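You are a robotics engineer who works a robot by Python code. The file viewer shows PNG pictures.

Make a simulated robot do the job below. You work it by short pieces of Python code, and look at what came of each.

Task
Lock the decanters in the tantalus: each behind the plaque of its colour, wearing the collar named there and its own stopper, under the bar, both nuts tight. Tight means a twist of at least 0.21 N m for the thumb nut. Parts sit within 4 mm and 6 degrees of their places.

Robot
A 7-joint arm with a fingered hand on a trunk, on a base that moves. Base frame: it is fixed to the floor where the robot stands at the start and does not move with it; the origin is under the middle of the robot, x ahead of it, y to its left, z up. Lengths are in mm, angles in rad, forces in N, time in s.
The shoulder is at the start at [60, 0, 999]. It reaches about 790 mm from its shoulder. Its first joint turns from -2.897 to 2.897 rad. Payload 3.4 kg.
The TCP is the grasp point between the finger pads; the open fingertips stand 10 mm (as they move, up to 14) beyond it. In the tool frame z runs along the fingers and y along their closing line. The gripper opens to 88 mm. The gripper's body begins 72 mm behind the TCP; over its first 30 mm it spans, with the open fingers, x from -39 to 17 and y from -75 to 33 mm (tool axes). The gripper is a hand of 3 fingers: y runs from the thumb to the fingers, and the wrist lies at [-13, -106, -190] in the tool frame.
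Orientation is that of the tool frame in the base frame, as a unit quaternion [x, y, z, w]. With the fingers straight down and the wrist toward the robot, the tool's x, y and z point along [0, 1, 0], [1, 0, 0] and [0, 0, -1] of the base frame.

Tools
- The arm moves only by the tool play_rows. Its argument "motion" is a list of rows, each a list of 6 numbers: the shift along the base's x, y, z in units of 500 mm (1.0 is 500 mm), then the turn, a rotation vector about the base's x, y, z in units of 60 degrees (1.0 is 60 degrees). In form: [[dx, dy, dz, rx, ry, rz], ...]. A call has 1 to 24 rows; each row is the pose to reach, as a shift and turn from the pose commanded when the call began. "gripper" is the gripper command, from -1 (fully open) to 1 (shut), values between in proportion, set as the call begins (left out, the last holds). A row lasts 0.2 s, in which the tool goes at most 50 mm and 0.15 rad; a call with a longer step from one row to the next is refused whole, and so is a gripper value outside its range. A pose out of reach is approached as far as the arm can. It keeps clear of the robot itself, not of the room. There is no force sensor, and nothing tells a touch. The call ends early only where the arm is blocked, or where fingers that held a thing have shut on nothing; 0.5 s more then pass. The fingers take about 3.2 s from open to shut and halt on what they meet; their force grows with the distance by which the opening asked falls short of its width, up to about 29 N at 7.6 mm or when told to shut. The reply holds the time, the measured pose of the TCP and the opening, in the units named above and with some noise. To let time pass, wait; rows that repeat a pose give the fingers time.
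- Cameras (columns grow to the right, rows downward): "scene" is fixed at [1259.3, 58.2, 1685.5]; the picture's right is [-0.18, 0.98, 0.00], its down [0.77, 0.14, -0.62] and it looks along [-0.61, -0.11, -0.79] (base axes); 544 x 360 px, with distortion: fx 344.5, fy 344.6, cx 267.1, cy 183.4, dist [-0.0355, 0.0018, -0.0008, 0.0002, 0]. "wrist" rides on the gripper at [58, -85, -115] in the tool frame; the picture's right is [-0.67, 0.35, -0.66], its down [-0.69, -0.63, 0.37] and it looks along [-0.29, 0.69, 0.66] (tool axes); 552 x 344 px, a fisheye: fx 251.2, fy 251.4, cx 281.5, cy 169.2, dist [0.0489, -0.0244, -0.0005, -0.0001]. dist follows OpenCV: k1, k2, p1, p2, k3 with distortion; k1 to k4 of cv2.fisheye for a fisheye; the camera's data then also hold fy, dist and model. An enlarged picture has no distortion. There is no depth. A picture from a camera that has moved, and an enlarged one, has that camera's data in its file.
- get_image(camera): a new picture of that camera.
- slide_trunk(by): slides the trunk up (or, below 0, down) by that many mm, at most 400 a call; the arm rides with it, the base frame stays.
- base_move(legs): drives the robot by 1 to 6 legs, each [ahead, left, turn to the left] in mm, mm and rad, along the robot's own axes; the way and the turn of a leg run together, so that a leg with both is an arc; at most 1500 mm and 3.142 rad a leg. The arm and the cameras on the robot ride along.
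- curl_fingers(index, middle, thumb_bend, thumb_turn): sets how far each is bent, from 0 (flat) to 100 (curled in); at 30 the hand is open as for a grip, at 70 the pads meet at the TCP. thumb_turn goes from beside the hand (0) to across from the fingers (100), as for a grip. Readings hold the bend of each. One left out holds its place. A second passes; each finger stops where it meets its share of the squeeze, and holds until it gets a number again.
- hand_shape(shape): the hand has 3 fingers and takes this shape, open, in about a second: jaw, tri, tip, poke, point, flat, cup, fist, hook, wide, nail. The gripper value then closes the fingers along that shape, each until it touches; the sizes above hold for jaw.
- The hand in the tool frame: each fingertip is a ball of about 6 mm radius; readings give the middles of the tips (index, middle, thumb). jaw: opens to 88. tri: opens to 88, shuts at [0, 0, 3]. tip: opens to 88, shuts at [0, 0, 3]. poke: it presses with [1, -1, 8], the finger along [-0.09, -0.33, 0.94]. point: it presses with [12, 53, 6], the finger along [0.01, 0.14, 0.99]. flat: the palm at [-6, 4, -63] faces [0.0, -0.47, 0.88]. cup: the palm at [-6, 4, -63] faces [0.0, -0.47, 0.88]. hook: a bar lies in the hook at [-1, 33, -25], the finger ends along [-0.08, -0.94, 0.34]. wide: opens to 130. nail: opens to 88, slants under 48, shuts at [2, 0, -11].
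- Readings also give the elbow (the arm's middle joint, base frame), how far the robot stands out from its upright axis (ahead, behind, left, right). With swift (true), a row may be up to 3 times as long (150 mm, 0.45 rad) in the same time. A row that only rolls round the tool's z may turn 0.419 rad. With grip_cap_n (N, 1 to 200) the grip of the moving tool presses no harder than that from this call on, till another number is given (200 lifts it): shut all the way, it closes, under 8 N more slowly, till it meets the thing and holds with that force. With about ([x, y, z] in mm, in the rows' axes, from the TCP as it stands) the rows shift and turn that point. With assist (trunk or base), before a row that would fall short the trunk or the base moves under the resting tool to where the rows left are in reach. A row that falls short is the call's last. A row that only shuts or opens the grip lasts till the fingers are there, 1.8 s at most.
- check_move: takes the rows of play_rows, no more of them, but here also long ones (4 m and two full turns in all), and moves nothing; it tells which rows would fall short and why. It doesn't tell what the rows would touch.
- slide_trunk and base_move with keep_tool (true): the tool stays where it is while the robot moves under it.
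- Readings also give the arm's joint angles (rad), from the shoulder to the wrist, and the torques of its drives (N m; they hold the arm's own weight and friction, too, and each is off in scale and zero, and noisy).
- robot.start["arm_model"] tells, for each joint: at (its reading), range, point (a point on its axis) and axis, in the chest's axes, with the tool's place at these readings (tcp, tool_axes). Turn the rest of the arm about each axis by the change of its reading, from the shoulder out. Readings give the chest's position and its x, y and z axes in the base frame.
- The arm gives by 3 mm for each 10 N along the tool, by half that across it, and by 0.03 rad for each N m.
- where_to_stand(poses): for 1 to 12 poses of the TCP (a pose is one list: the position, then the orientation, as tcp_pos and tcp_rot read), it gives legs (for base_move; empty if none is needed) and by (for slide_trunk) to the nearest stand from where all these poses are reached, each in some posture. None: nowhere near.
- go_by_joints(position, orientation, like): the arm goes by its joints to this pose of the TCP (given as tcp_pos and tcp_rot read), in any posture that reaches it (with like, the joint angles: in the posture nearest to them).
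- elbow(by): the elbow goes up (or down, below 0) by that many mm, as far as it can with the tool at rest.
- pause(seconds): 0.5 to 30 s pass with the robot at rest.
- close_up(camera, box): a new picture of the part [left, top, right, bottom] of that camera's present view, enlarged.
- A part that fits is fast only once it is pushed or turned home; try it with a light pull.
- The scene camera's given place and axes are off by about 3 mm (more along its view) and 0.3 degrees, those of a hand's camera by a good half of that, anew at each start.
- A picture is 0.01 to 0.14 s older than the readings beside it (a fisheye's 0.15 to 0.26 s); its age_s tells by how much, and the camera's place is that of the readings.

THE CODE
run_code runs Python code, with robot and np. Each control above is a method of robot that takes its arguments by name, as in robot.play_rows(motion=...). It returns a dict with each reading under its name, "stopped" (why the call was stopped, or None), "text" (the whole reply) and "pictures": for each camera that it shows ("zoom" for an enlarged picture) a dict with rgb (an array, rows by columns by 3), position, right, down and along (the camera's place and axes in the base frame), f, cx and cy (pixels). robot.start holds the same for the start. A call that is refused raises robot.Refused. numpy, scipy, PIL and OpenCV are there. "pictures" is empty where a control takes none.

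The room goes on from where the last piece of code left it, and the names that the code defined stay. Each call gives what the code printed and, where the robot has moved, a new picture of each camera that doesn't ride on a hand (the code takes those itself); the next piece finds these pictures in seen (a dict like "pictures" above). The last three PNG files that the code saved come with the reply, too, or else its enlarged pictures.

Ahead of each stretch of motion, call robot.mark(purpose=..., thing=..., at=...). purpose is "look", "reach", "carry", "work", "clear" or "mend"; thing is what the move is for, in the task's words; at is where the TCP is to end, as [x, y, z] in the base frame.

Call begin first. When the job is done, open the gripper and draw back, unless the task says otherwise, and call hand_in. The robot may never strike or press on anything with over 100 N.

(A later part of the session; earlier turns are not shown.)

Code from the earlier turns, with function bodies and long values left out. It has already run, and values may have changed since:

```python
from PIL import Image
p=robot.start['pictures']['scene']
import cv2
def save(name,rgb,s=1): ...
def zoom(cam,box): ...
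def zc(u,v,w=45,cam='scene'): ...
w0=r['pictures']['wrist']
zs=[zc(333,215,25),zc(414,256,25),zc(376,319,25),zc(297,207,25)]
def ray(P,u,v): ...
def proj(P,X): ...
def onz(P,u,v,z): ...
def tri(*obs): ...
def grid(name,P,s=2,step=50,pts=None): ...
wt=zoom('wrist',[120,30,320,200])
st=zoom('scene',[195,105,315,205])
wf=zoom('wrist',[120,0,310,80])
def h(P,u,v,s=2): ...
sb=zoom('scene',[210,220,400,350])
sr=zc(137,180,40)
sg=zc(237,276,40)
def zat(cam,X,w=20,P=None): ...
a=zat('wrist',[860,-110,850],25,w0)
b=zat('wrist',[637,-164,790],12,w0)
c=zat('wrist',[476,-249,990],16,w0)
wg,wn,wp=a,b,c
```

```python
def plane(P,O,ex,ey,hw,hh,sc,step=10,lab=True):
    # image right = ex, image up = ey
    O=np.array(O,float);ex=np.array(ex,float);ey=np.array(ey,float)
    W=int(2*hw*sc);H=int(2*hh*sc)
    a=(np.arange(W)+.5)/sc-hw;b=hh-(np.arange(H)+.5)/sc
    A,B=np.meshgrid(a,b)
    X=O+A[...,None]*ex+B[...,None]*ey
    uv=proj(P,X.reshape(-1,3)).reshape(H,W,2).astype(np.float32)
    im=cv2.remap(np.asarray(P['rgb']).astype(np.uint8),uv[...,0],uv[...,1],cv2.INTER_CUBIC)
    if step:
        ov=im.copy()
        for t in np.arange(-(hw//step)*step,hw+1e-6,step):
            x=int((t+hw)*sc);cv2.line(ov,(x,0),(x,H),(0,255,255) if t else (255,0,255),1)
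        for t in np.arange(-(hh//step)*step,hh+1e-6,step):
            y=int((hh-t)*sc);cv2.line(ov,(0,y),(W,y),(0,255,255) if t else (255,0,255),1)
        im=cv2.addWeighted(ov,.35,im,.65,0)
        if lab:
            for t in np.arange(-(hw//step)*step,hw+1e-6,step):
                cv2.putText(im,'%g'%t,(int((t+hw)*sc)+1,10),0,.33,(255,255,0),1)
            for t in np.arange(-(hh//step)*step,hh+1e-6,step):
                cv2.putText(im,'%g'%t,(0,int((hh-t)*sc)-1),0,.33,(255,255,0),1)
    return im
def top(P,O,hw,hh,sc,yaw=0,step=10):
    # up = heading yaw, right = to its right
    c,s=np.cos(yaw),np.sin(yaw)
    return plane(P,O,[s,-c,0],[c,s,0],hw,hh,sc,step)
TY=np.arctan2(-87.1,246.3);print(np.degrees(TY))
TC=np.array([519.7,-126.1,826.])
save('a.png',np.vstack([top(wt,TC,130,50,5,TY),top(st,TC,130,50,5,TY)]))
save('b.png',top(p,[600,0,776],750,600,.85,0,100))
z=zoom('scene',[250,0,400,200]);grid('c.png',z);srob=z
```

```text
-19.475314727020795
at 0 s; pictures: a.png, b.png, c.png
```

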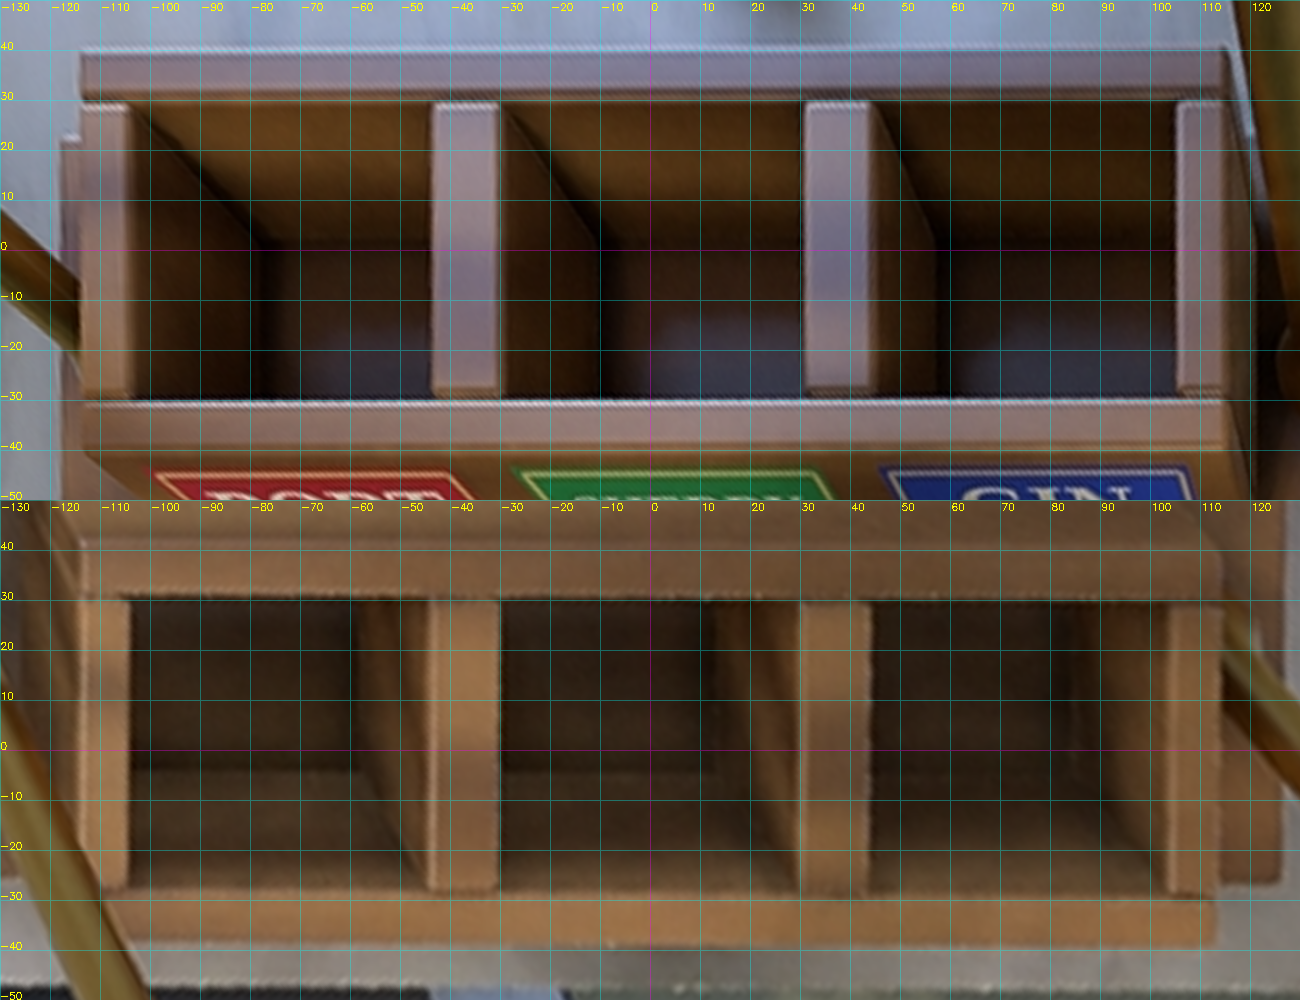

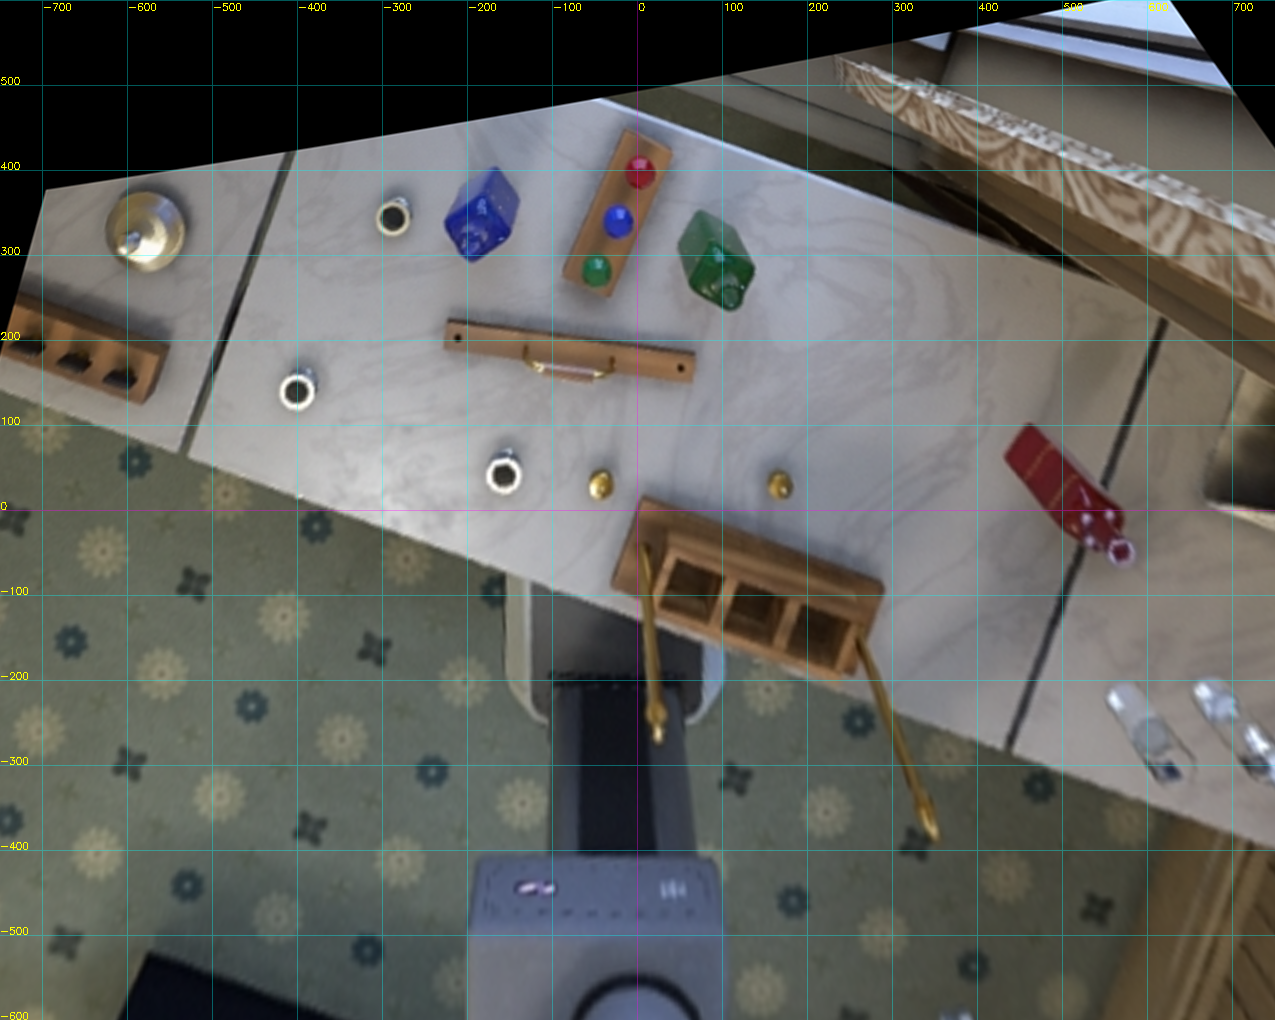

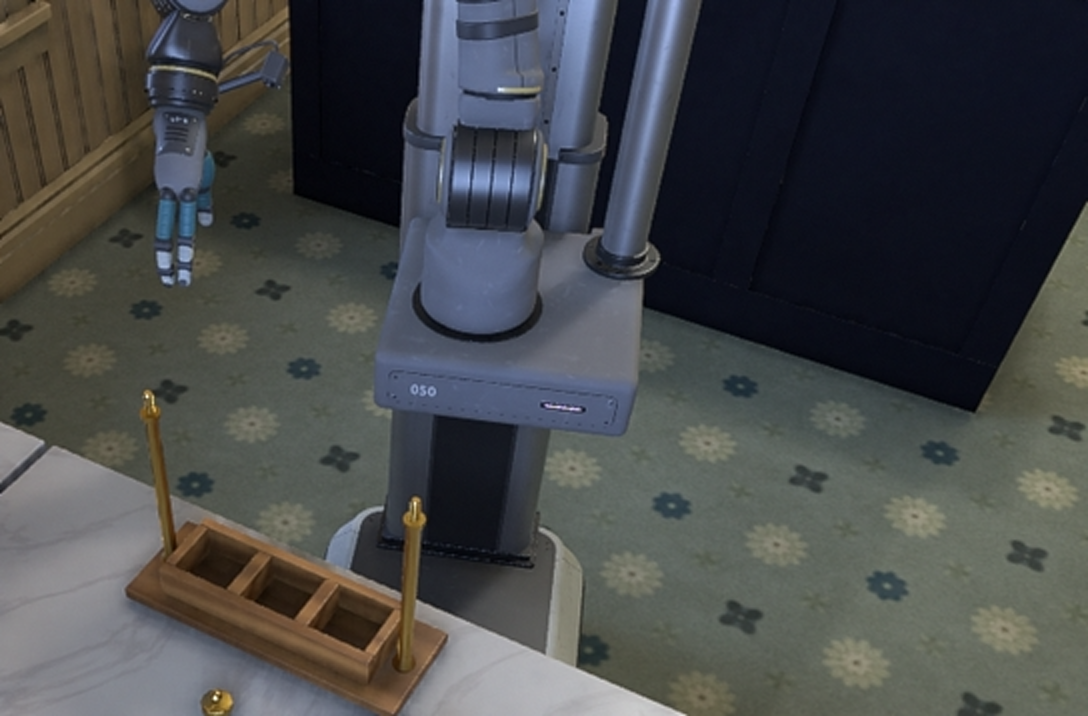

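```python
from scipy.optimize import least_squares
from scipy.spatial.transform import Rotation as Rot
sbl=zc(336,312,40);grid('a.png',sbl)
def goldmask(P):
    im=np.asarray(P['rgb']).astype(np.float32)
    y=(im[...,0]+im[...,1])/2-im[...,2]*.7
    return y
def sdf(xy,c,yaw,a,r):
    cc,ss=np.cos(yaw),np.sin(yaw);d=xy-c
    q=np.abs(np.stack([d[:,0]*cc+d[:,1]*ss,-d[:,0]*ss+d[:,1]*cc],1))-(a-r)
    return np.linalg.norm(np.maximum(q,0),axis=1)+np.minimum(q.max(1),0)-r
G={'hi':[h(sg,*q) for q in [(370,349),(440,412),(515,474),(548,487),(580,475),(650,402),(725,315)]]+[h(wg,*q) for q in [(466,85),(520,196),(583,322),(610,354),(650,374),(720,402),(785,427)]],
   'lo':[h(sg,*q) for q in [(388,444),(460,507),(530,566),(565,579),(595,567),(670,485),(737,405)]]+[h(wg,*q) for q in [(296,330),(345,435),(400,546),(428,578),(470,597),(540,620),(605,638)]],
   'bot':[h(sg,*q) for q in [(415,535),(480,592),(545,646),(580,658),(605,647),(680,562),(742,490)]]+[h(wg,*q) for q in [(150,545),(190,635),(240,742),(270,776),(310,791),(380,809),(440,823)]]}
def res(x):
    c=x[:2];out=[]
    for k,z in (('hi',x[5]),('lo',x[6]),('bot',x[7])):
        xy=np.array([onz(*o,z)[:2] for o in G[k]]);out+=list(sdf(xy,c,x[2],x[3]-(x[8] if k=='bot' else 0),x[4]))
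    out.append((x[8]-.7)*1)
    return out
s=least_squares(res,[919,-79,np.radians(-30),27,6,860,820,777,.5]);print(s.x,np.degrees(s.x[2]),np.std(s.fun))
print('top',tri(h(sg,523,159),h(wf,1000,449)))
```

```text
[   922.9    -79.      -0.5     24.1 -13553.3    864.2    818.3    774.3      0.3] -28.846456216975927 0.7067630117544773
top (array([918.2, -79.1, 927.1]), [1.2, 1.2])
at 0 s; pictures: a.png
```

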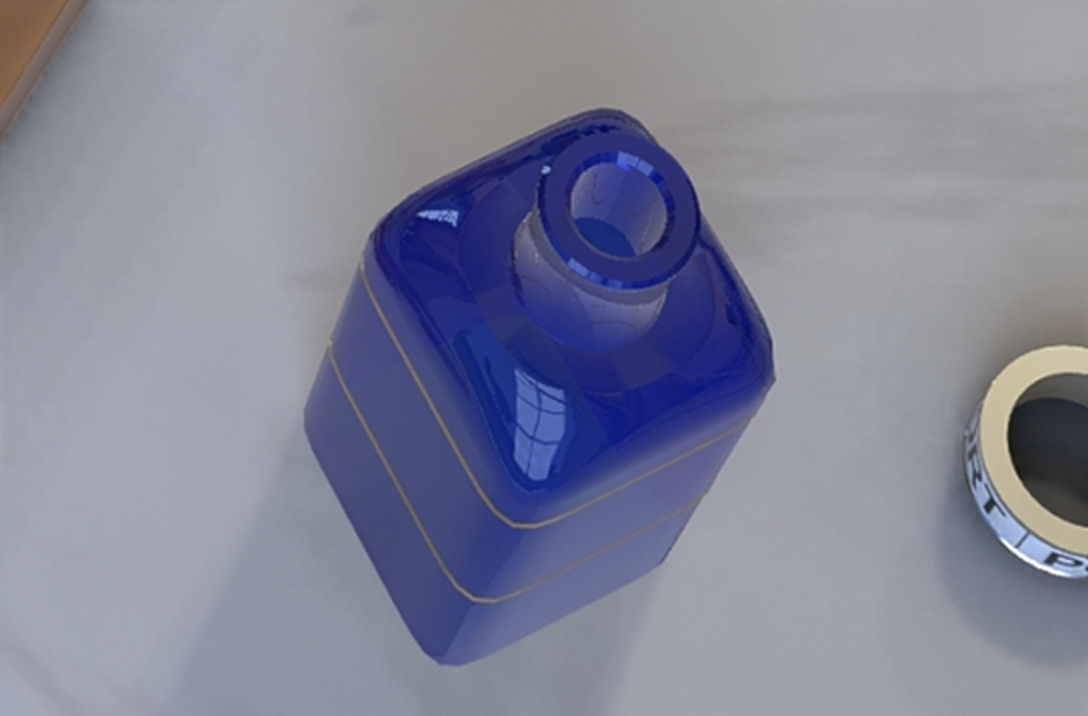

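```python
def res2(x):
    return res(x)+[(x[0]-918.2)*1,(x[1]+79.1)*1]
s=least_squares(res2,[919,-79,np.radians(-29),27,8,865,820,777,.5],bounds=([0,-999,-9,20,4,800,700,700,-1],[2000,999,9,35,12,900,900,900,3]));print(s.x,np.degrees(s.x[2]),np.std(s.fun),s.fun)
gx=s.x
def fitdec(GG,topobs,c0,y0):
    def rr(x):
        out=[]
        for k,z in (('hi',gx[5]),('lo',gx[6]),('bot',gx[7])):
            xy=np.array([onz(*o,z)[:2] for o in GG[k]]);out+=list(sdf(xy,x[:2],x[2],gx[3]-(gx[8] if k=='bot' else 0),gx[4]))
        return out
    s=least_squares(rr,[*c0,y0]);print(s.x[:2],np.degrees(s.x[2]),np.std(s.fun),'top',onz(*topobs,927.))
    return s.x
Rr={'hi':[h(sr,*q) for q in [(463,418),(480,424),(500,418),(590,364),(665,316)]],'lo':[h(sr,*q) for q in [(524,539),(540,544),(560,538),(640,488),(715,440)]],'bot':[h(sr,*q) for q in [(490,555),(560,632),(594,651),(620,643),(690,598),(760,550),(775,528)]]}
Bb={'hi':[h(sbl,*q) for q in [(366,285),(425,395),(487,501),(510,523),(535,526),(640,479),(735,428)]],'lo':[h(sbl,*q) for q in [(334,370),(390,475),(450,578),(472,599),(497,600),(590,559),(685,512)]],'bot':[h(sbl,*q) for q in [(306,432),(360,540),(420,648),(445,665),(470,660),(570,612),(655,568)]]}
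rx=fitdec(Rr,h(sr,439,126),[668,-465],np.radians(-40))
bx=fitdec(Bb,h(sbl,619,207),[965,175],np.radians(-50))
g2=fitdec({k:v[:7] for k,v in G.items()},h(sg,523,159),[919,-79],-.5)
save('a.png',np.hstack([top(sg,[*onz(*h(sg,523,159),927)],20,20,10,0,5),top(sbl,onz(*h(sbl,619,207),927),20,20,10,0,5),top(sr,onz(*h(sr,439,126),927),20,20,10,0,5)]))
def side(P,O,hw,hh,sc,step=10):
    d=np.array(O,float)-P['position'];d[2]=0;d/=np.linalg.norm(d)
    return plane(P,O,[d[1],-d[0],0],[0,0,1],hw,hh,sc,step)
wg2=zoom('wrist',[255,0,305,30]);ws=zoom('wrist',[222,0,272,22])
save('b.png',np.hstack([side(wg2,[918.2,-79.1,890],45,50,7),side(ws,[956.7,26.9,820],45,50,7)]))
save('c.png',np.hstack([side(wn,[637.6,-164.2,790],22,25,10,5),side(wp,[476.2,-249.2,990],22,25,10,5),side(wf,[655,153,785],30,25,10,5)]))
```

```text
[920.  -79.6  -0.5  27.3   8.4 867.1 821.7 778.    0.3] -29.01376364732567 0.7118524860451079 [-0.   0.6  0.5 -0.2 -0.7 -0.2 -0.5  1.   0.6  0.4  0.1 -0.8 -0.7 -0.9  0.7  0.9  0.9 -0.  -0.7 -0.4 -0.6  0.5  0.8  0.5 -0.  -0.7 -0.5 -1.1  1.
  1.3  1.1  0.1 -0.8 -1.  -0.7 -0.2  0.5  0.7  0.3 -0.5 -0.5 -0.8 -0.4  1.8 -0.5]
[ 670.  -463.3] -35.257100534095194 0.42055727504833773 top [ 668.8 -463.   927. ]
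[971.1 174.2] -55.13802654616886 0.3507093826388207 top [969.5 174.6 927. ]
[920.3 -80.5] -29.641393204519794 0.30163851389703744 top [918.4 -80.4 927. ]
at 0 s; pictures: a.png, b.png, c.png
```

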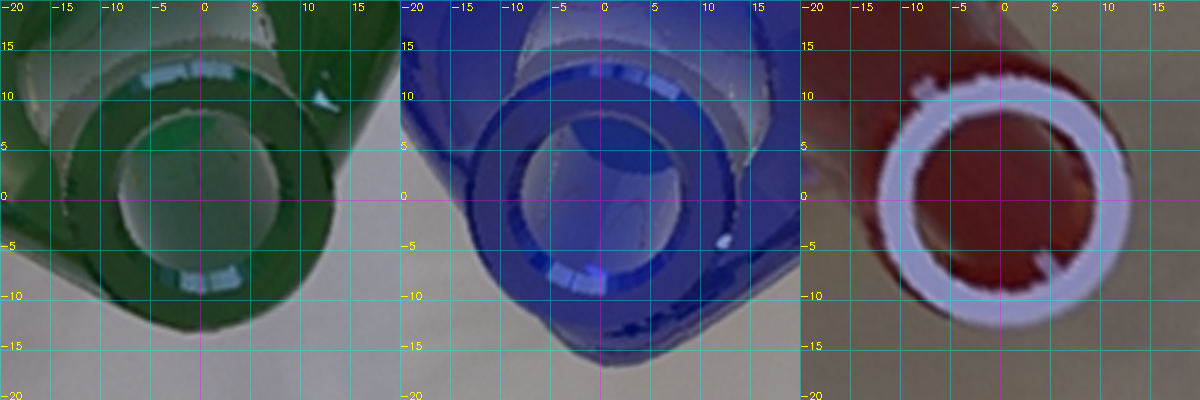

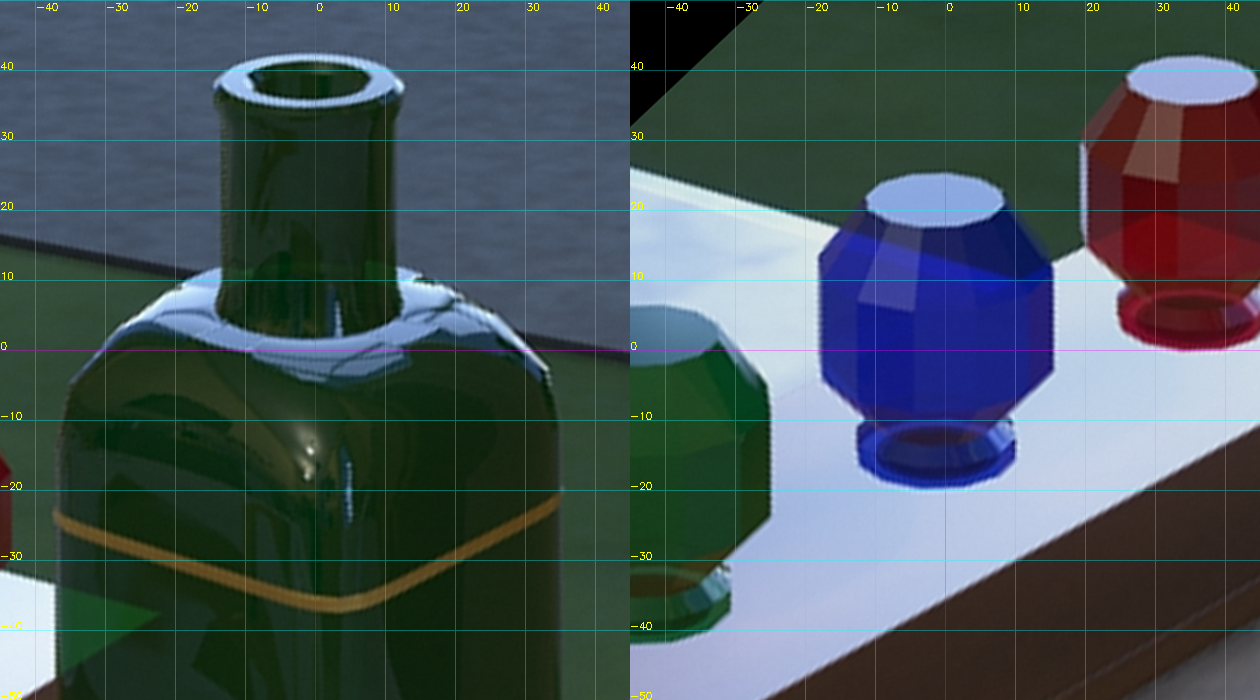

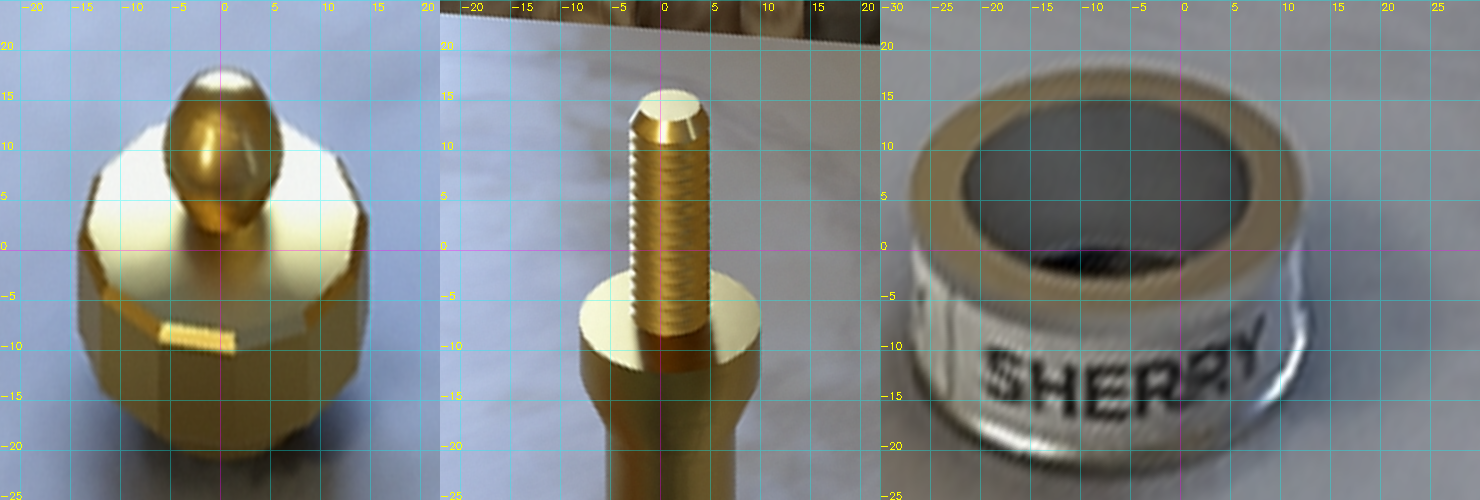

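```python
AM=robot.start['arm_model']
q0=np.array(AM['at']);QR=np.array(AM['range']);JP=np.array(AM['point']);JA=np.array(AM['axis']);JA/=np.linalg.norm(JA,axis=1)[:,None]
T0=np.array(AM['tcp']);R0=np.array(AM['tool_axes']).T
def fk(q,full=False):
    R=np.eye(3);t=np.zeros(3);ps=[];ax=[]
    for i in range(7):
        ps.append(R@JP[i]+t);ax.append(R@JA[i])
        Ri=cv2.Rodrigues(JA[i]*(q[i]-q0[i]))[0]
        t=R@(JP[i]-Ri@JP[i])+t;R=R@Ri
    if full: return R@T0+t,R@R0,np.array(ps),np.array(ax)
    return R@T0+t,R@R0
def Ry(yaw):
    c,s=np.cos(yaw),np.sin(yaw)
    return np.array([[-s,c,0],[c,s,0],[0,0,-1.]]).T
def Q(yawdeg): return Rot.from_matrix(Ry(np.radians(yawdeg))).as_quat()
print(fk(np.zeros(7),True))
for z in (800,820,846): print(z,onz(*h(srob,478,298),z),[onz(*h(srob,*q),z) for q in [(377,362),(637,390)]],onz(*h(srob,622,255),z))
print('edge',[onz(*h(srob,*q),776) for q in [(55,447),(680,712)]],onz(p,458,239,776))
cols={}
for n,z,(u,v) in zip(['sherry','gin','port'],zs[:3],[(276.5,174),(822-540,166),(278,526-350)]):
    cols[n]=onz(z,u,v,792);print(n,cols[n])
print('nut2',onz(zs[3],821-540,499-350,800))
print('sherry',tri((zs[0],276.5,174),h(wf,173,287)),'port',tri((zs[2],278,176),h(wf,422,64)))
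sh=zoom('scene',[195,0,265,85]);grid('a.png',sh)
wl=zoom('wrist',[0,0,250,344]);grid('b.png',wl)
```

```text
(array([ 91.1,  12.5, 786.6]), array([[-0. , -0.8,  0.6],
       [ 1. , -0. ,  0. ],
       [-0. ,  0.6,  0.8]]), array([[  60.7,   -0.1, -153.2],
       [  60.8,   -0.1,    0.3],
       [  60.9,   -0.1,   78.4],
       [  95.3,   -0.2,  260.6],
       [  61.1,   -0.1,  360.1],
       [  61.3,   -0.2,  571.3],
       [  61.3,   -0.2,  641.3]]), array([[-0.,  0., -1.],
       [-0.,  1.,  0.],
       [ 0., -0.,  1.],
       [-0.,  1.,  0.],
       [ 0., -0.,  1.],
       [-0.,  1.,  0.],
       [ 0., -0.,  1.]]))
800 [  2.6   4.7 800. ] [array([143.7, -95.8, 800. ]), array([140.7, 197.6, 800. ])] [-117.9  172.1  800. ]
820 [ 31.    5.9 820. ] [array([168.9, -92.4, 820. ]), array([166. , 194.5, 820. ])] [-86.8 169.5 820. ]
846 [ 67.9   7.5 846. ] [array([201.6, -87.8, 846. ]), array([198.8, 190.4, 846. ])] [-46.3 166.2 846. ]
edge [array([ 321.1, -425. ,  776. ]), array([562.3, 252.7, 776. ])] [663.7 534.8 776. ]
sherry [652.3 156.7 792. ]
gin [748.7 395.5 792. ]
port [949.2 284.8 792. ]
nut2 [638.8  43.9 800. ]
sherry (array([650.2, 158. , 790.1]), [1.2, 1.2]) port (array([947.7, 287.1, 790.7]), [2.1, 2.1])
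at 0 s; pictures: a.png, b.png
```

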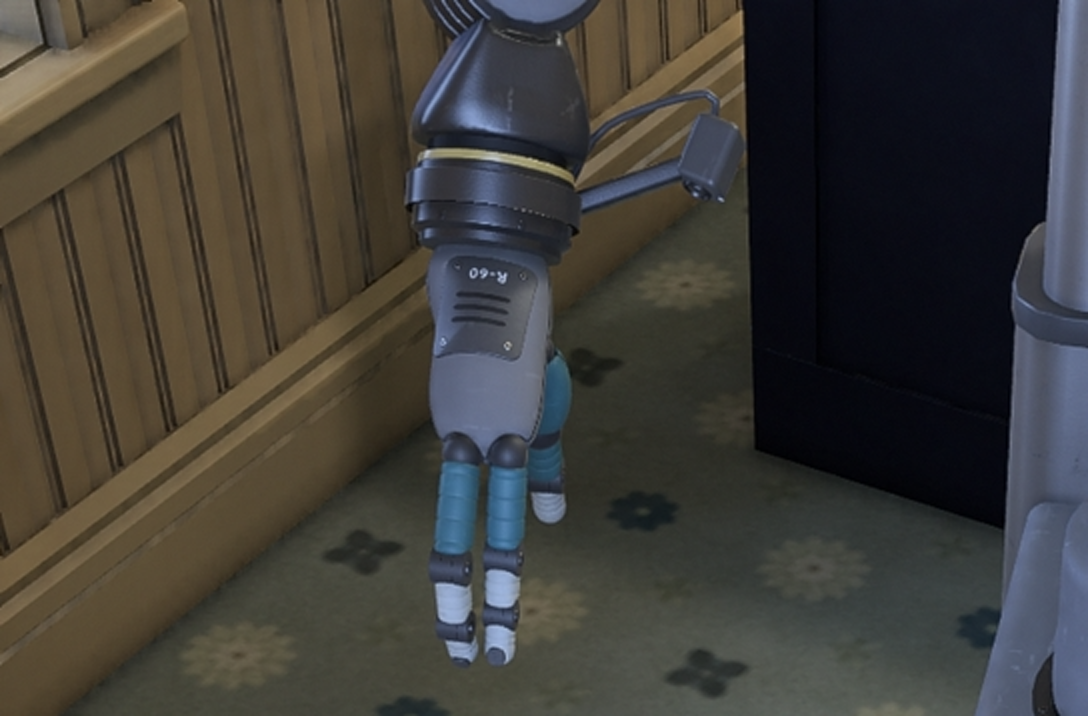

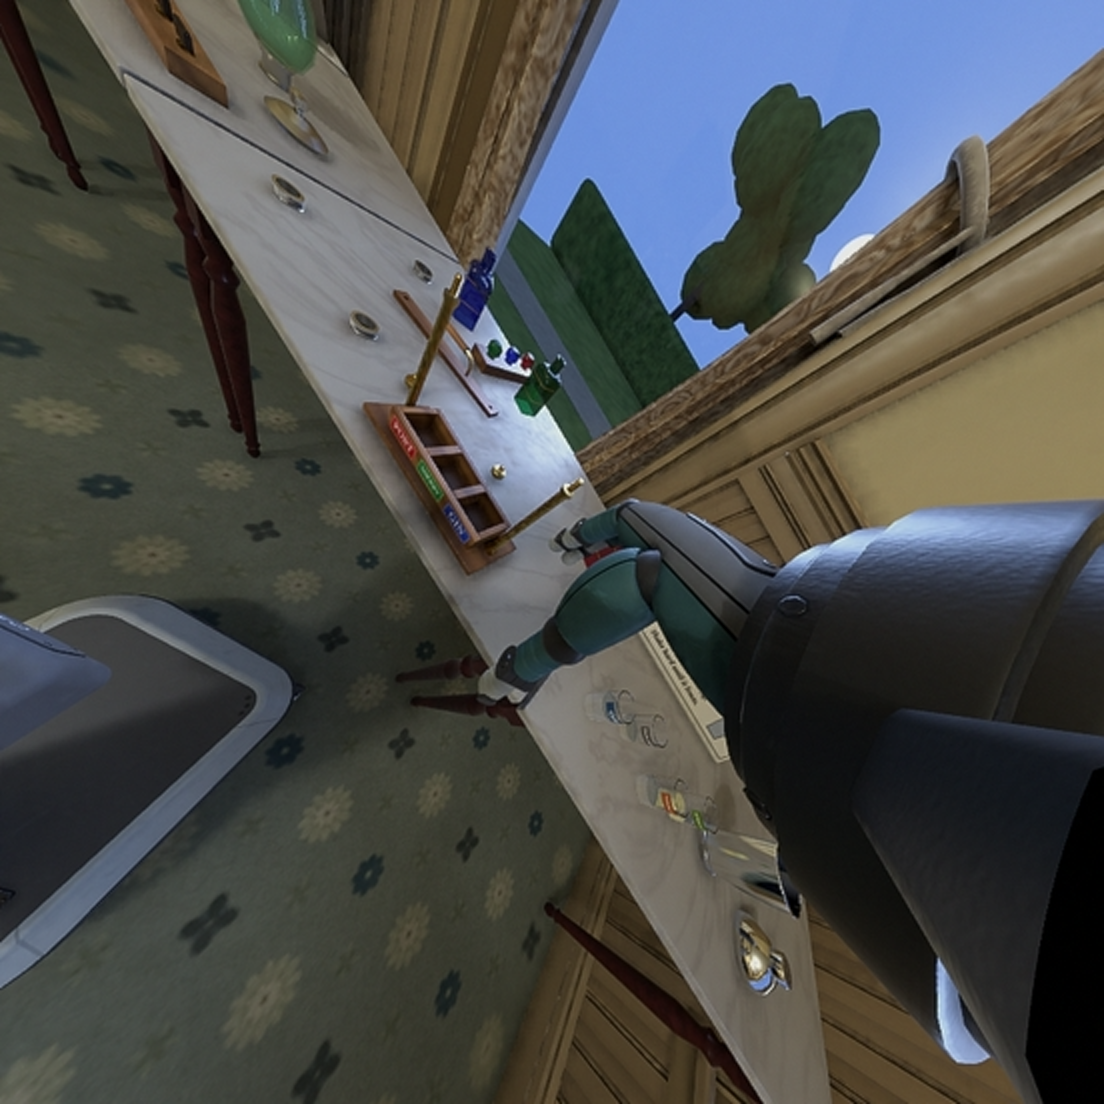

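```python
print('shelf corner',onz(*h(wl,111,672),840),onz(*h(wl,0,617),840),onz(*h(wl,0,750),840))
print('base corner',[onz(*h(wl,*q),250) for q in [(290,685),(160,600),(225,640),(150,850)]])
print('legs',[onz(*h(wl,*q),0) for q in [(254,455),(398,678)]])
HD=np.radians(-19.55);N=np.array([np.cos(HD),np.sin(HD),0]);T=np.array([-np.sin(HD),np.cos(HD),0]);Z=np.array([0,0,1.])
def Rz(a): return Rot.from_rotvec([0,0,a]).as_matrix()
def ik(X,R,stand,q=None,it=80):
    # stand: chest pos (3), heading
    C,hd=stand;X=Rz(-hd)@(np.array(X,float)-C);R=Rz(-hd)@R
    q=np.array(q0 if q is None else q,float)
    for _ in range(it):
        x,r,ps,ax=fk(q,True)
        e=np.r_[(X-x)/300,Rot.from_matrix(R@r.T).as_rotvec()]
        if np.linalg.norm(e)<1e-4:break
        J=np.vstack([np.cross(ax,x-ps).T/300,ax.T])
        dq=J.T@np.linalg.solve(J@J.T+1e-3*np.eye(6),e)
        fr=~(((q<=QR[:,0]+1e-6)&(dq<0))|((q>=QR[:,1]-1e-6)&(dq>0)));J=J*fr
        dq=J.T@np.linalg.solve(J@J.T+1e-3*np.eye(6),e)
        q=np.clip(q+dq*min(1,.3/np.abs(dq).max()),QR[:,0],QR[:,1])
    return q,np.linalg.norm(e[:3])*300,np.linalg.norm(e[3:])
SA=(175*N+100*T+999.7*Z,HD);SB=(228*N+350*T+999.7*Z,HD)
PK={'red':TC+74.5*T,'green':TC.copy(),'blue':TC-74.5*T}
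def at(X,z): return np.array([X[0],X[1],z],float)
def show(n,X,y,S):
    q,e,er=ik(X,Ry(np.radians(y)),S,[0,.3,0,1.5,0,.6,0]);print(n,y,np.round(q,2).tolist(),round(e,1),round(er,3))
show('red',[669,-463,878],-35,SA);show('red',[669,-463,960],-35,SA)
for n,X,y in [('green',[919,-80,960],-29.5),('blue',[970,174,960],35),('blue',[970,174,960],-55),('rs',[1011,3,830],-20),('rs',[1011,3,870],-20),('gin',[748,396,790],0),('gin',[748,396,790],-20),('sherry',[651,157,790],-20),('sherry',[651,157,790],30),('port',[948,286,790],-20),('nut2',[639,44,790],-20),('nut2',[639,44,790],30),('nut1',[638,-164,790],30),('bar',[791,82,825],-7.3),('barp',at(TC,1030),-19.5)]+[(k,at(v,z),-19.5) for k,v in PK.items() for z in (890,1000)]: show(n,X,y,SB)
for y in range(-140,101,30): show('pL',[563,-3,1010],y,SB)
for y in range(-140,101,30): show('pR',[476,-249,1010],y,SB)
r=robot.get_image(camera='wrist');print(r.keys(),r['text'])
```

```text
shelf corner [ 177.7 -114.1  840. ] [178.4 -60.4 840. ] [ 138.4 -117.8  840. ]
base corner [array([ 217.6, -174. ,  250. ]), array([233.2, 115.9, 250. ]), array([229.3, -15.6, 250. ]), array([ -36.9, -213. ,  250. ])]
legs [array([682.1, 470.7,   0. ]), array([ 374.8, -403.7,    0. ])]
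red -35 [0.57, 0.92, -0.03, 0.97, 0.35, 0.66, -0.52] 0.0 0.0
red -35 [0.55, 0.87, -0.08, 0.78, 0.33, 0.89, -0.44] 0.0 0.0
green -29.5 [0.18, 0.72, -0.07, 1.03, 0.11, 0.75, -0.1] 0.0 0.0
blue 35 [0.11, 0.79, 0.38, 0.96, 0.24, 0.99, -0.93] 0.0 0.0
blue -55 [-0.52, 0.74, -0.26, 1.03, -0.41, 1.05, 1.12] 0.0 0.0
rs -20 [0.04, 1.13, 0.0, 0.74, 0.02, 0.62, -0.04] 0.0 0.0
rs -20 [0.04, 1.08, 0.0, 0.7, 0.02, 0.71, -0.04] 0.0 0.0
gin 0 [-0.82, 0.32, 0.06, 2.32, -1.8, 0.34, 2.24] 0.0 0.0
gin -20 [-0.85, 0.38, 0.13, 2.23, -1.38, 0.58, 2.19] 0.0 0.0
sherry -20 [-0.02, 0.13, 0.01, 2.57, 0.15, -0.11, -0.13] 46.8 0.101
sherry 30 [0.44, 0.17, 0.11, 2.57, 1.34, 0.6, -2.42] 4.6 0.011
port -20 [-0.72, 0.8, -0.29, 1.52, -0.44, 0.32, 0.97] 0.0 0.0
nut2 -20 [0.29, 0.17, -0.21, 2.57, 2.01, 0.36, -2.43] 8.4 0.018
nut2 30 [0.77, 0.34, 0.12, 2.29, 0.99, 0.75, -2.34] 0.0 0.0
nut1 30 [0.99, 0.88, 0.15, 1.35, 0.58, 1.12, -2.06] 0.0 0.0
bar -7.3 [0.65, 0.36, 0.56, 2.16, 0.63, 0.08, -1.01] 0.0 0.0
barp -19.5 [0.56, -0.03, -0.58, 1.84, 0.63, 1.12, -1.37] 0.0 0.0
red -19.5 [0.41, -0.08, -0.61, 2.37, 0.87, 0.67, -1.69] 0.0 0.0
red -19.5 [0.43, -0.31, -0.53, 2.17, 0.47, 0.9, -1.19] 0.0 0.0
green -19.5 [0.67, 0.18, -0.51, 2.1, 0.97, 0.86, -1.82] 0.0 0.0
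green -19.5 [0.57, -0.01, -0.58, 1.92, 0.68, 1.05, -1.44] 0.0 0.0
blue -19.5 [0.86, 0.42, -0.43, 1.78, 0.98, 1.0, -1.82] 0.0 0.0
blue -19.5 [0.77, 0.29, -0.55, 1.6, 0.83, 1.21, -1.56] 0.0 0.0
pL -140 [-0.12, -0.19, -0.31, 2.06, -0.66, 1.53, 2.04] 0.0 0.0
pL -110 [0.0, -0.41, -0.2, 2.25, -0.76, 1.26, 1.62] 0.0 0.0
pL -80 [0.15, -0.6, -0.19, 2.38, -0.66, 0.93, 1.01] 0.0 0.0
pL -50 [0.26, -0.65, -0.3, 2.4, -0.24, 0.73, 0.09] 0.0 0.0
pL -20 [0.35, -0.52, -0.42, 2.3, 0.3, 0.86, -0.91] 0.0 0.0
pL 10 [0.5, -0.27, -0.41, 2.12, 0.57, 1.21, -1.6] 0.0 0.0
pL 40 [0.66, -0.04, -0.25, 1.92, 0.58, 1.54, -2.05] 0.0 0.0
pL 70 [0.75, 0.11, -0.07, 1.74, 0.44, 1.77, -2.41] 0.0 0.0
pL 100 [0.79, 0.21, 0.11, 1.63, 0.22, 1.91, -2.75] 0.0 0.0
pR -140 [0.39, 0.42, -0.61, 1.42, -0.39, 1.13, 1.3] 0.0 0.0
pR -110 [0.43, 0.23, -0.59, 1.64, -0.31, 0.79, 0.77] 0.0 0.0
pR -80 [0.48, 0.2, -0.68, 1.68, 0.26, 0.66, -0.2] 0.0 0.0
pR -50 [0.67, 0.31, -0.65, 1.56, 0.76, 0.94, -1.06] 0.0 0.0
pR -20 [0.92, 0.5, -0.5, 1.28, 0.89, 1.35, -1.53] 0.0 0.0
pR 10 [1.12, 0.76, -0.31, 0.83, 0.84, 1.75, -1.8] 0.0 0.0
pR 40 [1.37, 1.03, 0.71, 0.44, 0.0, 2.01, -1.92] 15.8 0.039
pR 70 [1.36, 0.88, 0.6, 0.68, -0.05, 2.01, -2.42] 35.2 0.166
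pR 100 [1.16, 0.79, 0.3, 0.83, -0.15, 2.01, -3.0] 53.8 0.173
dict_keys(['stopped', 'text', 'taken', 'pictures']) taken
at 0 s; pictures: none, as the robot has not moved
```

```python
S={'r':robot.start}
def upd(r,sync=False,show=True):
    S['r']=r
    if sync:
        S['p']=np.array(r['tcp_pos'],float);S['R']=Rot.from_quat(r['tcp_rot'])
    if show: info()
    return r
def yawof(R):
    m=R.as_matrix();return np.degrees(np.arctan2(m[1,1],m[0,1]))
def info():
    r=S['r'];R=Rot.from_quat(r['tcp_rot'])
    print('t',r['time'],'stop',r['stopped'],'tcp',r['tcp_pos'],'yaw %.1f'%yawof(R),'zax',np.round(R.as_matrix()[:2,2],3).tolist(),'w',r['width'],'q',r['joint angles'],'chest',r['chest position'])
def leg_to(xy,hd):
    x,y,a=S['r']['robot x, y, heading'];d=Rz(-a)[:2,:2]@(np.array(xy[:2])-[x,y]);th=hd-a
    M=np.eye(2) if abs(th)<1e-4 else np.array([[np.sin(th),-(1-np.cos(th))],[1-np.cos(th),np.sin(th)]])/th
    return [*map(float,np.linalg.solve(M,d)),float(th)]
L=leg_to(SA[0],HD);print(L)
robot.mark(purpose='reach',thing='red decanter',at=[669,-463,880])
r=upd(robot.base_move(legs=[L]),True);print(r['text'])
```

```text
[188.27158302683293, 68.40727122875701, -0.34221186876489146]
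t 1.9 stop None tcp [388.4, -305.5, 1032.0] yaw -19.4 zax [0.0, 0.0] w 87.7 q [-0.065, -0.36, -0.991, 1.979, 0.26, 0.986, -1.058] chest [196.0, 35.1, 998.6]
time: 1.9
tcp_pos: [388.4, -305.5, 1032.0]
tcp_rot: [0.816, 0.578, 0.0, 0.0]
width: 87.7
shape: jaw
bend: [30.0, 30.0, 30.0, 97.0]
fingertips: [[5.1, 49.1, 1.4], [-8.6, 50.3, 3.0], [-0.2, -50.4, 0.9]]
joint angles: [-0.065, -0.36, -0.991, 1.979, 0.26, 0.986, -1.058]
joint torques: [-0.83, -0.12, 1.98, -3.67, 0.42, -0.02, -0.02]
elbow: [175.2, 7.2, 1249.3]
trunk travel left (down, up): [-472.0, 118.0]
robot x, y, heading: [198.6, 38.9, -0.339]
stands out: [358.0, 260.0, 278.0, 321.0]
chest position: [196.0, 35.1, 998.6]
chest axes: [[0.9438, -0.3305, 0.0007], [0.3305, 0.9438, -0.0002], [-0.0006, 0.0004, 1.0]]
at 2 s; pictures: scene
```

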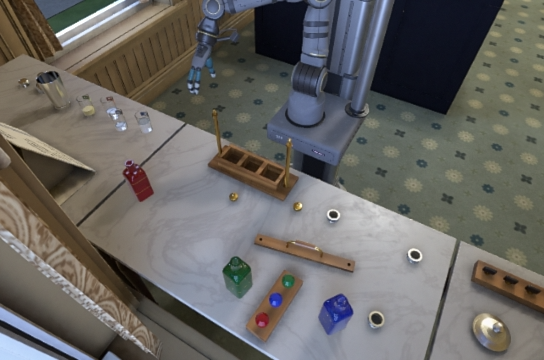

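```python
def wimg():
    S['w']=robot.get_image(camera='wrist')['pictures']['wrist'];return S['w']
def wz(X,w=25):
    u,v=proj(S['w'],X)[0]
    u=np.clip(u,w,552-w);v=np.clip(v,w,344-w)
    return zoom('wrist',[u-w,v-w,u+w,v+w])
def sz(X,w=25): return zat('scene',X,w)
w1=wimg();PR=np.array([476.2,-249.2,1003.]);PL=np.array([563.2,-2.9,1003.])
grid('a.png',w1,pts=[PR,PL,[637.6,-164.2,800],[669,-463,927]])
a1=wz(PR,30);a2=wz([637.6,-164.2,790],15);a3=wz(TC,70)
save('b.png',np.hstack([side(a1,at(PR,990),22,25,10,5),side(a2,[637.6,-164.2,790],22,25,10,5)]))
save('c.png',top(a3,TC,130,50,5,TY))
```

```text
at 2 s; pictures: a.png, b.png, c.png
```

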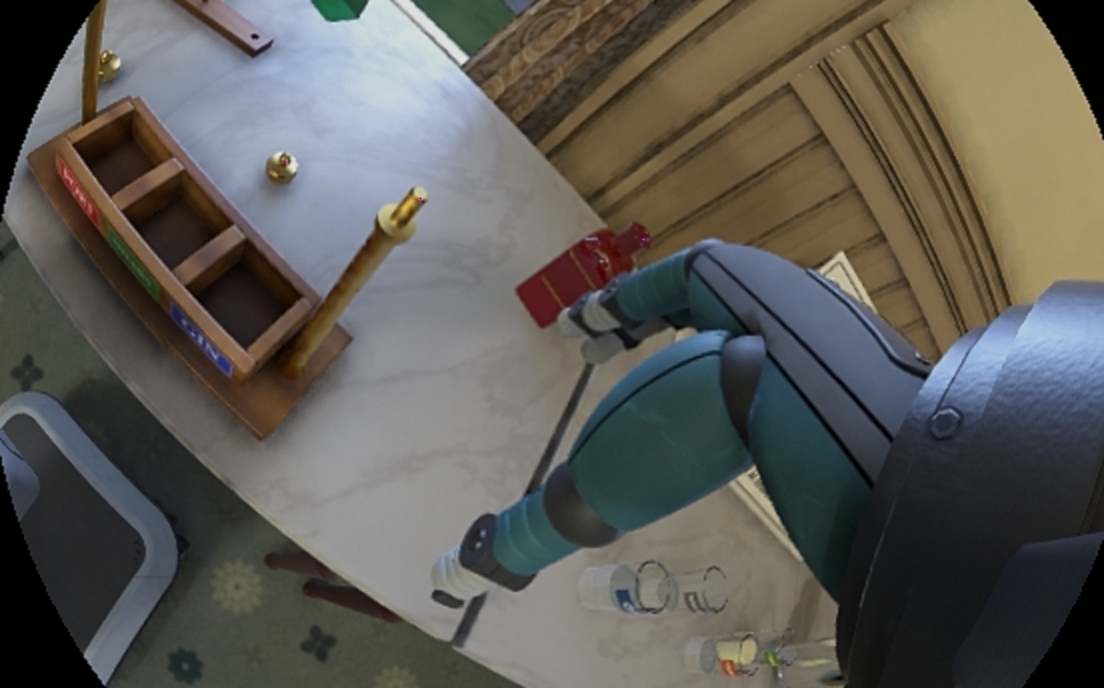

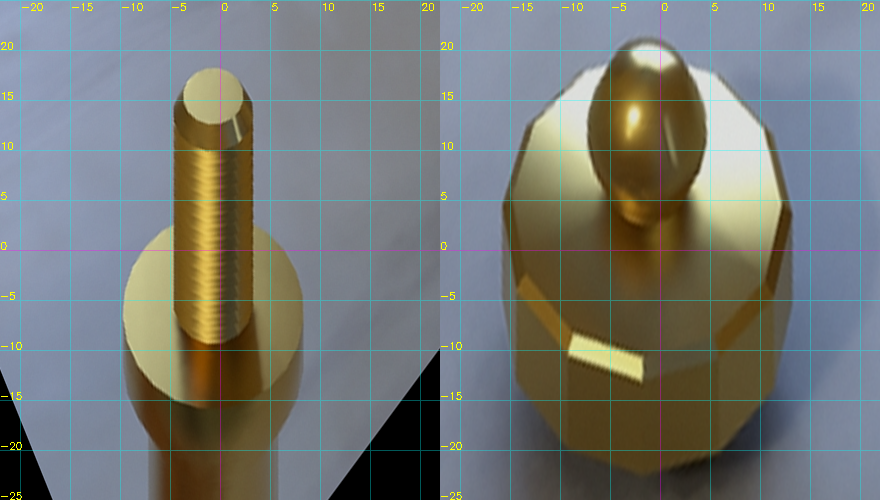

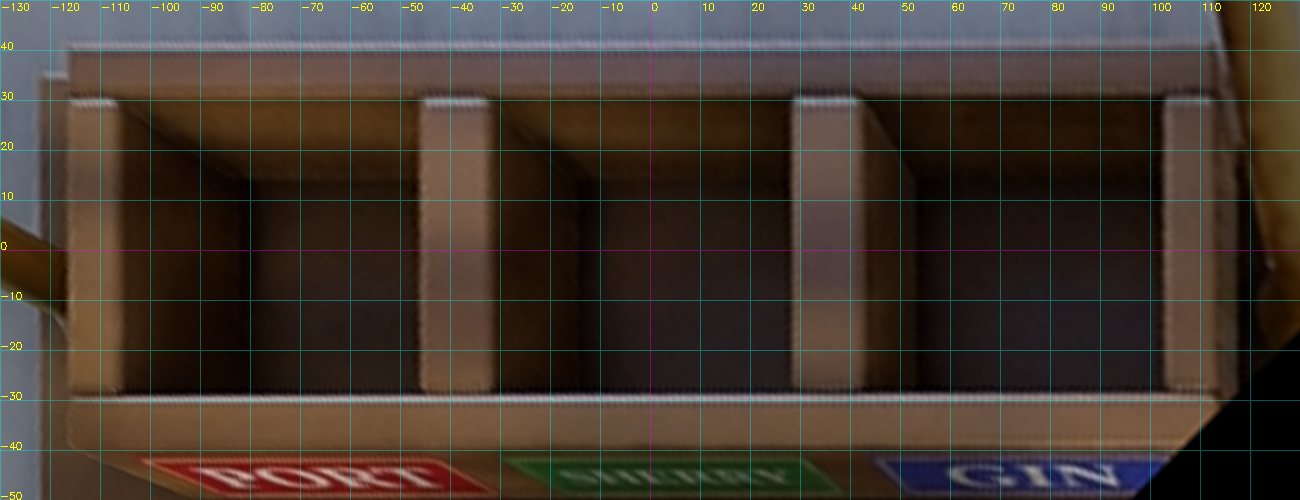

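```python
def RY(y): return Rot.from_matrix(Ry(np.radians(y))) if not isinstance(y,Rot) else y
def plan(wps,v=44,w=.135,rc=40,end=6,start=14,acc=14):
    P=[np.r_[S['p'],0,0,0]]
    for X,y in wps:
        rv=P[-1][3:] if y is None else (RY(y)*S['R'].inv()).as_rotvec()*v/w
        P.append(np.r_[np.array(X,float),rv])
    nm=lambda d:np.maximum(np.linalg.norm(d[...,:3],axis=-1),np.linalg.norm(d[...,3:],axis=-1))
    D=[P[0]]
    for i in range(1,len(P)-1):
        a,b=P[i-1]-P[i],P[i+1]-P[i];la,lb=nm(a),nm(b)
        r=rc[i-1] if np.ndim(rc) else rc
        A=P[i]+a*min(r/la,.5);B=P[i]+b*min(r/lb,.5)
        D+=[(1-t)**2*A+2*t*(1-t)*P[i]+t*t*B for t in np.linspace(0,1,15)]
    D.append(P[-1]);D=np.array(D);s=np.r_[0,np.cumsum(nm(np.diff(D,axis=0)))]
    n=1
    while True:
        k=np.arange(n);st=np.minimum(v,np.minimum(start+acc*k,end+acc*(n-1-k)))
        if st.sum()>=s[-1]:break
        n+=1
    ss=np.cumsum(st)*s[-1]/st.sum()
    O=np.stack([np.interp(ss,s,D[:,j]) for j in range(6)],1)
    return [(o[:3],Rot.from_rotvec(o[3:]*w/v)*S['R']) for o in O]
def rows(poses): return [[*map(float,(X-S['p'])/500),*map(float,(R*S['R'].inv()).as_rotvec()/(np.pi/3))] for X,R in poses]
def gv(wd): return float(np.clip(1-wd/44,-1,1))
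def play(poses,wd=None,show=True,**kw):
    while poses:
        ch,poses=poses[:24],poses[24:]
        if wd is not None: kw['gripper']=gv(wd)
        r=robot.play_rows(motion=rows(ch),**kw);S['p'],S['R']=np.array(ch[-1][0]),ch[-1][1];upd(r,show=False)
        if r['stopped'] or np.linalg.norm(S['p']-r['tcp_pos'])>8:
            print('!!',S['p'],r['text']);raise RuntimeError('short')
    if show: print('cmd',S['p'],end=' ');info()
    return r
def go(wps,wd=None,cap=None,show=True,**kw):
    ps=plan(wps,**kw)
    return play(ps,wd,show,**({} if cap is None else {'grip_cap_n':cap}))
def chk(wps,**kw):
    ps=plan(wps,**kw);n=len(ps)
    if n>24: ps=[ps[int(i)] for i in np.linspace(0,n-1,24)]
    print(n,'rows:',robot.check_move(motion=rows(ps))['text'])
def grip(wd,cap=None,show=True):
    r=play([(S['p'],S['R'])],wd,show,**({} if cap is None else {'grip_cap_n':cap}))
    if show: print(r['fingertips'],r['bend'])
    return r
def mark(pu,th,X): robot.mark(purpose=pu,thing=th,at=[float(x) for x in X])
RED=np.array([669.3,-463.,927])
wp_=[([560,-420,1020],-30),(at(RED,990),-35.3),(at(RED,950),-35.3)]
chk(wp_+[(at(RED,880),None)])
```

```text
13 rows: every row is in reach
fingertips at the last pose, as now bent (base frame): [[714.0, -488.0, 878.0], [706.0, -500.0, 877.0], [630.0, -435.0, 879.0]]
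at 2 s; pictures: scene
```

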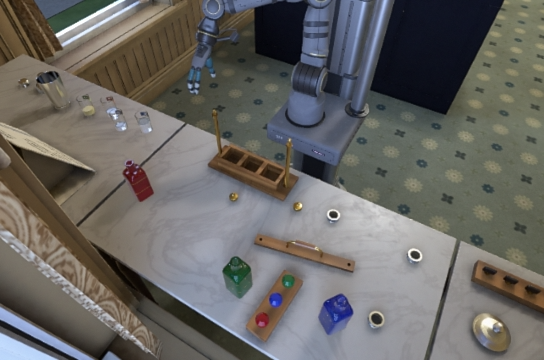

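```python
mark('reach','red decanter',at(RED,880))
go([(at(RED,990),-35.3),(at(RED,940),-35.3)],rc=45)
wimg();a=wz(at(RED,860),75);b=sz(at(RED,920),50)
grid('a.png',a,pts=[RED]);grid('b.png',b,pts=[RED])
def tips(r=None):
    r=r or S['r'];return np.array(r['tcp_pos'])+Rot.from_quat(r['tcp_rot']).apply(r['fingertips'])
grid('b.png',b,pts=np.vstack([tips(),RED]))
save('c.png',np.hstack([top(a,at(RED,z),40,40,6,np.radians(-35.3)) for z in (927,867,821.7)]))
```

```text
cmd [ 669.3 -463.   940. ] t 4.7 stop None tcp [673.7, -464.3, 938.0] yaw -35.3 zax [0.001, 0.003] w 87.7 q [0.246, 1.031, -0.873, 0.796, 1.1, 1.0, -0.665] chest [196.5, 34.7, 998.6]
at 5 s; pictures: scene, a.png, b.png, c.png
```

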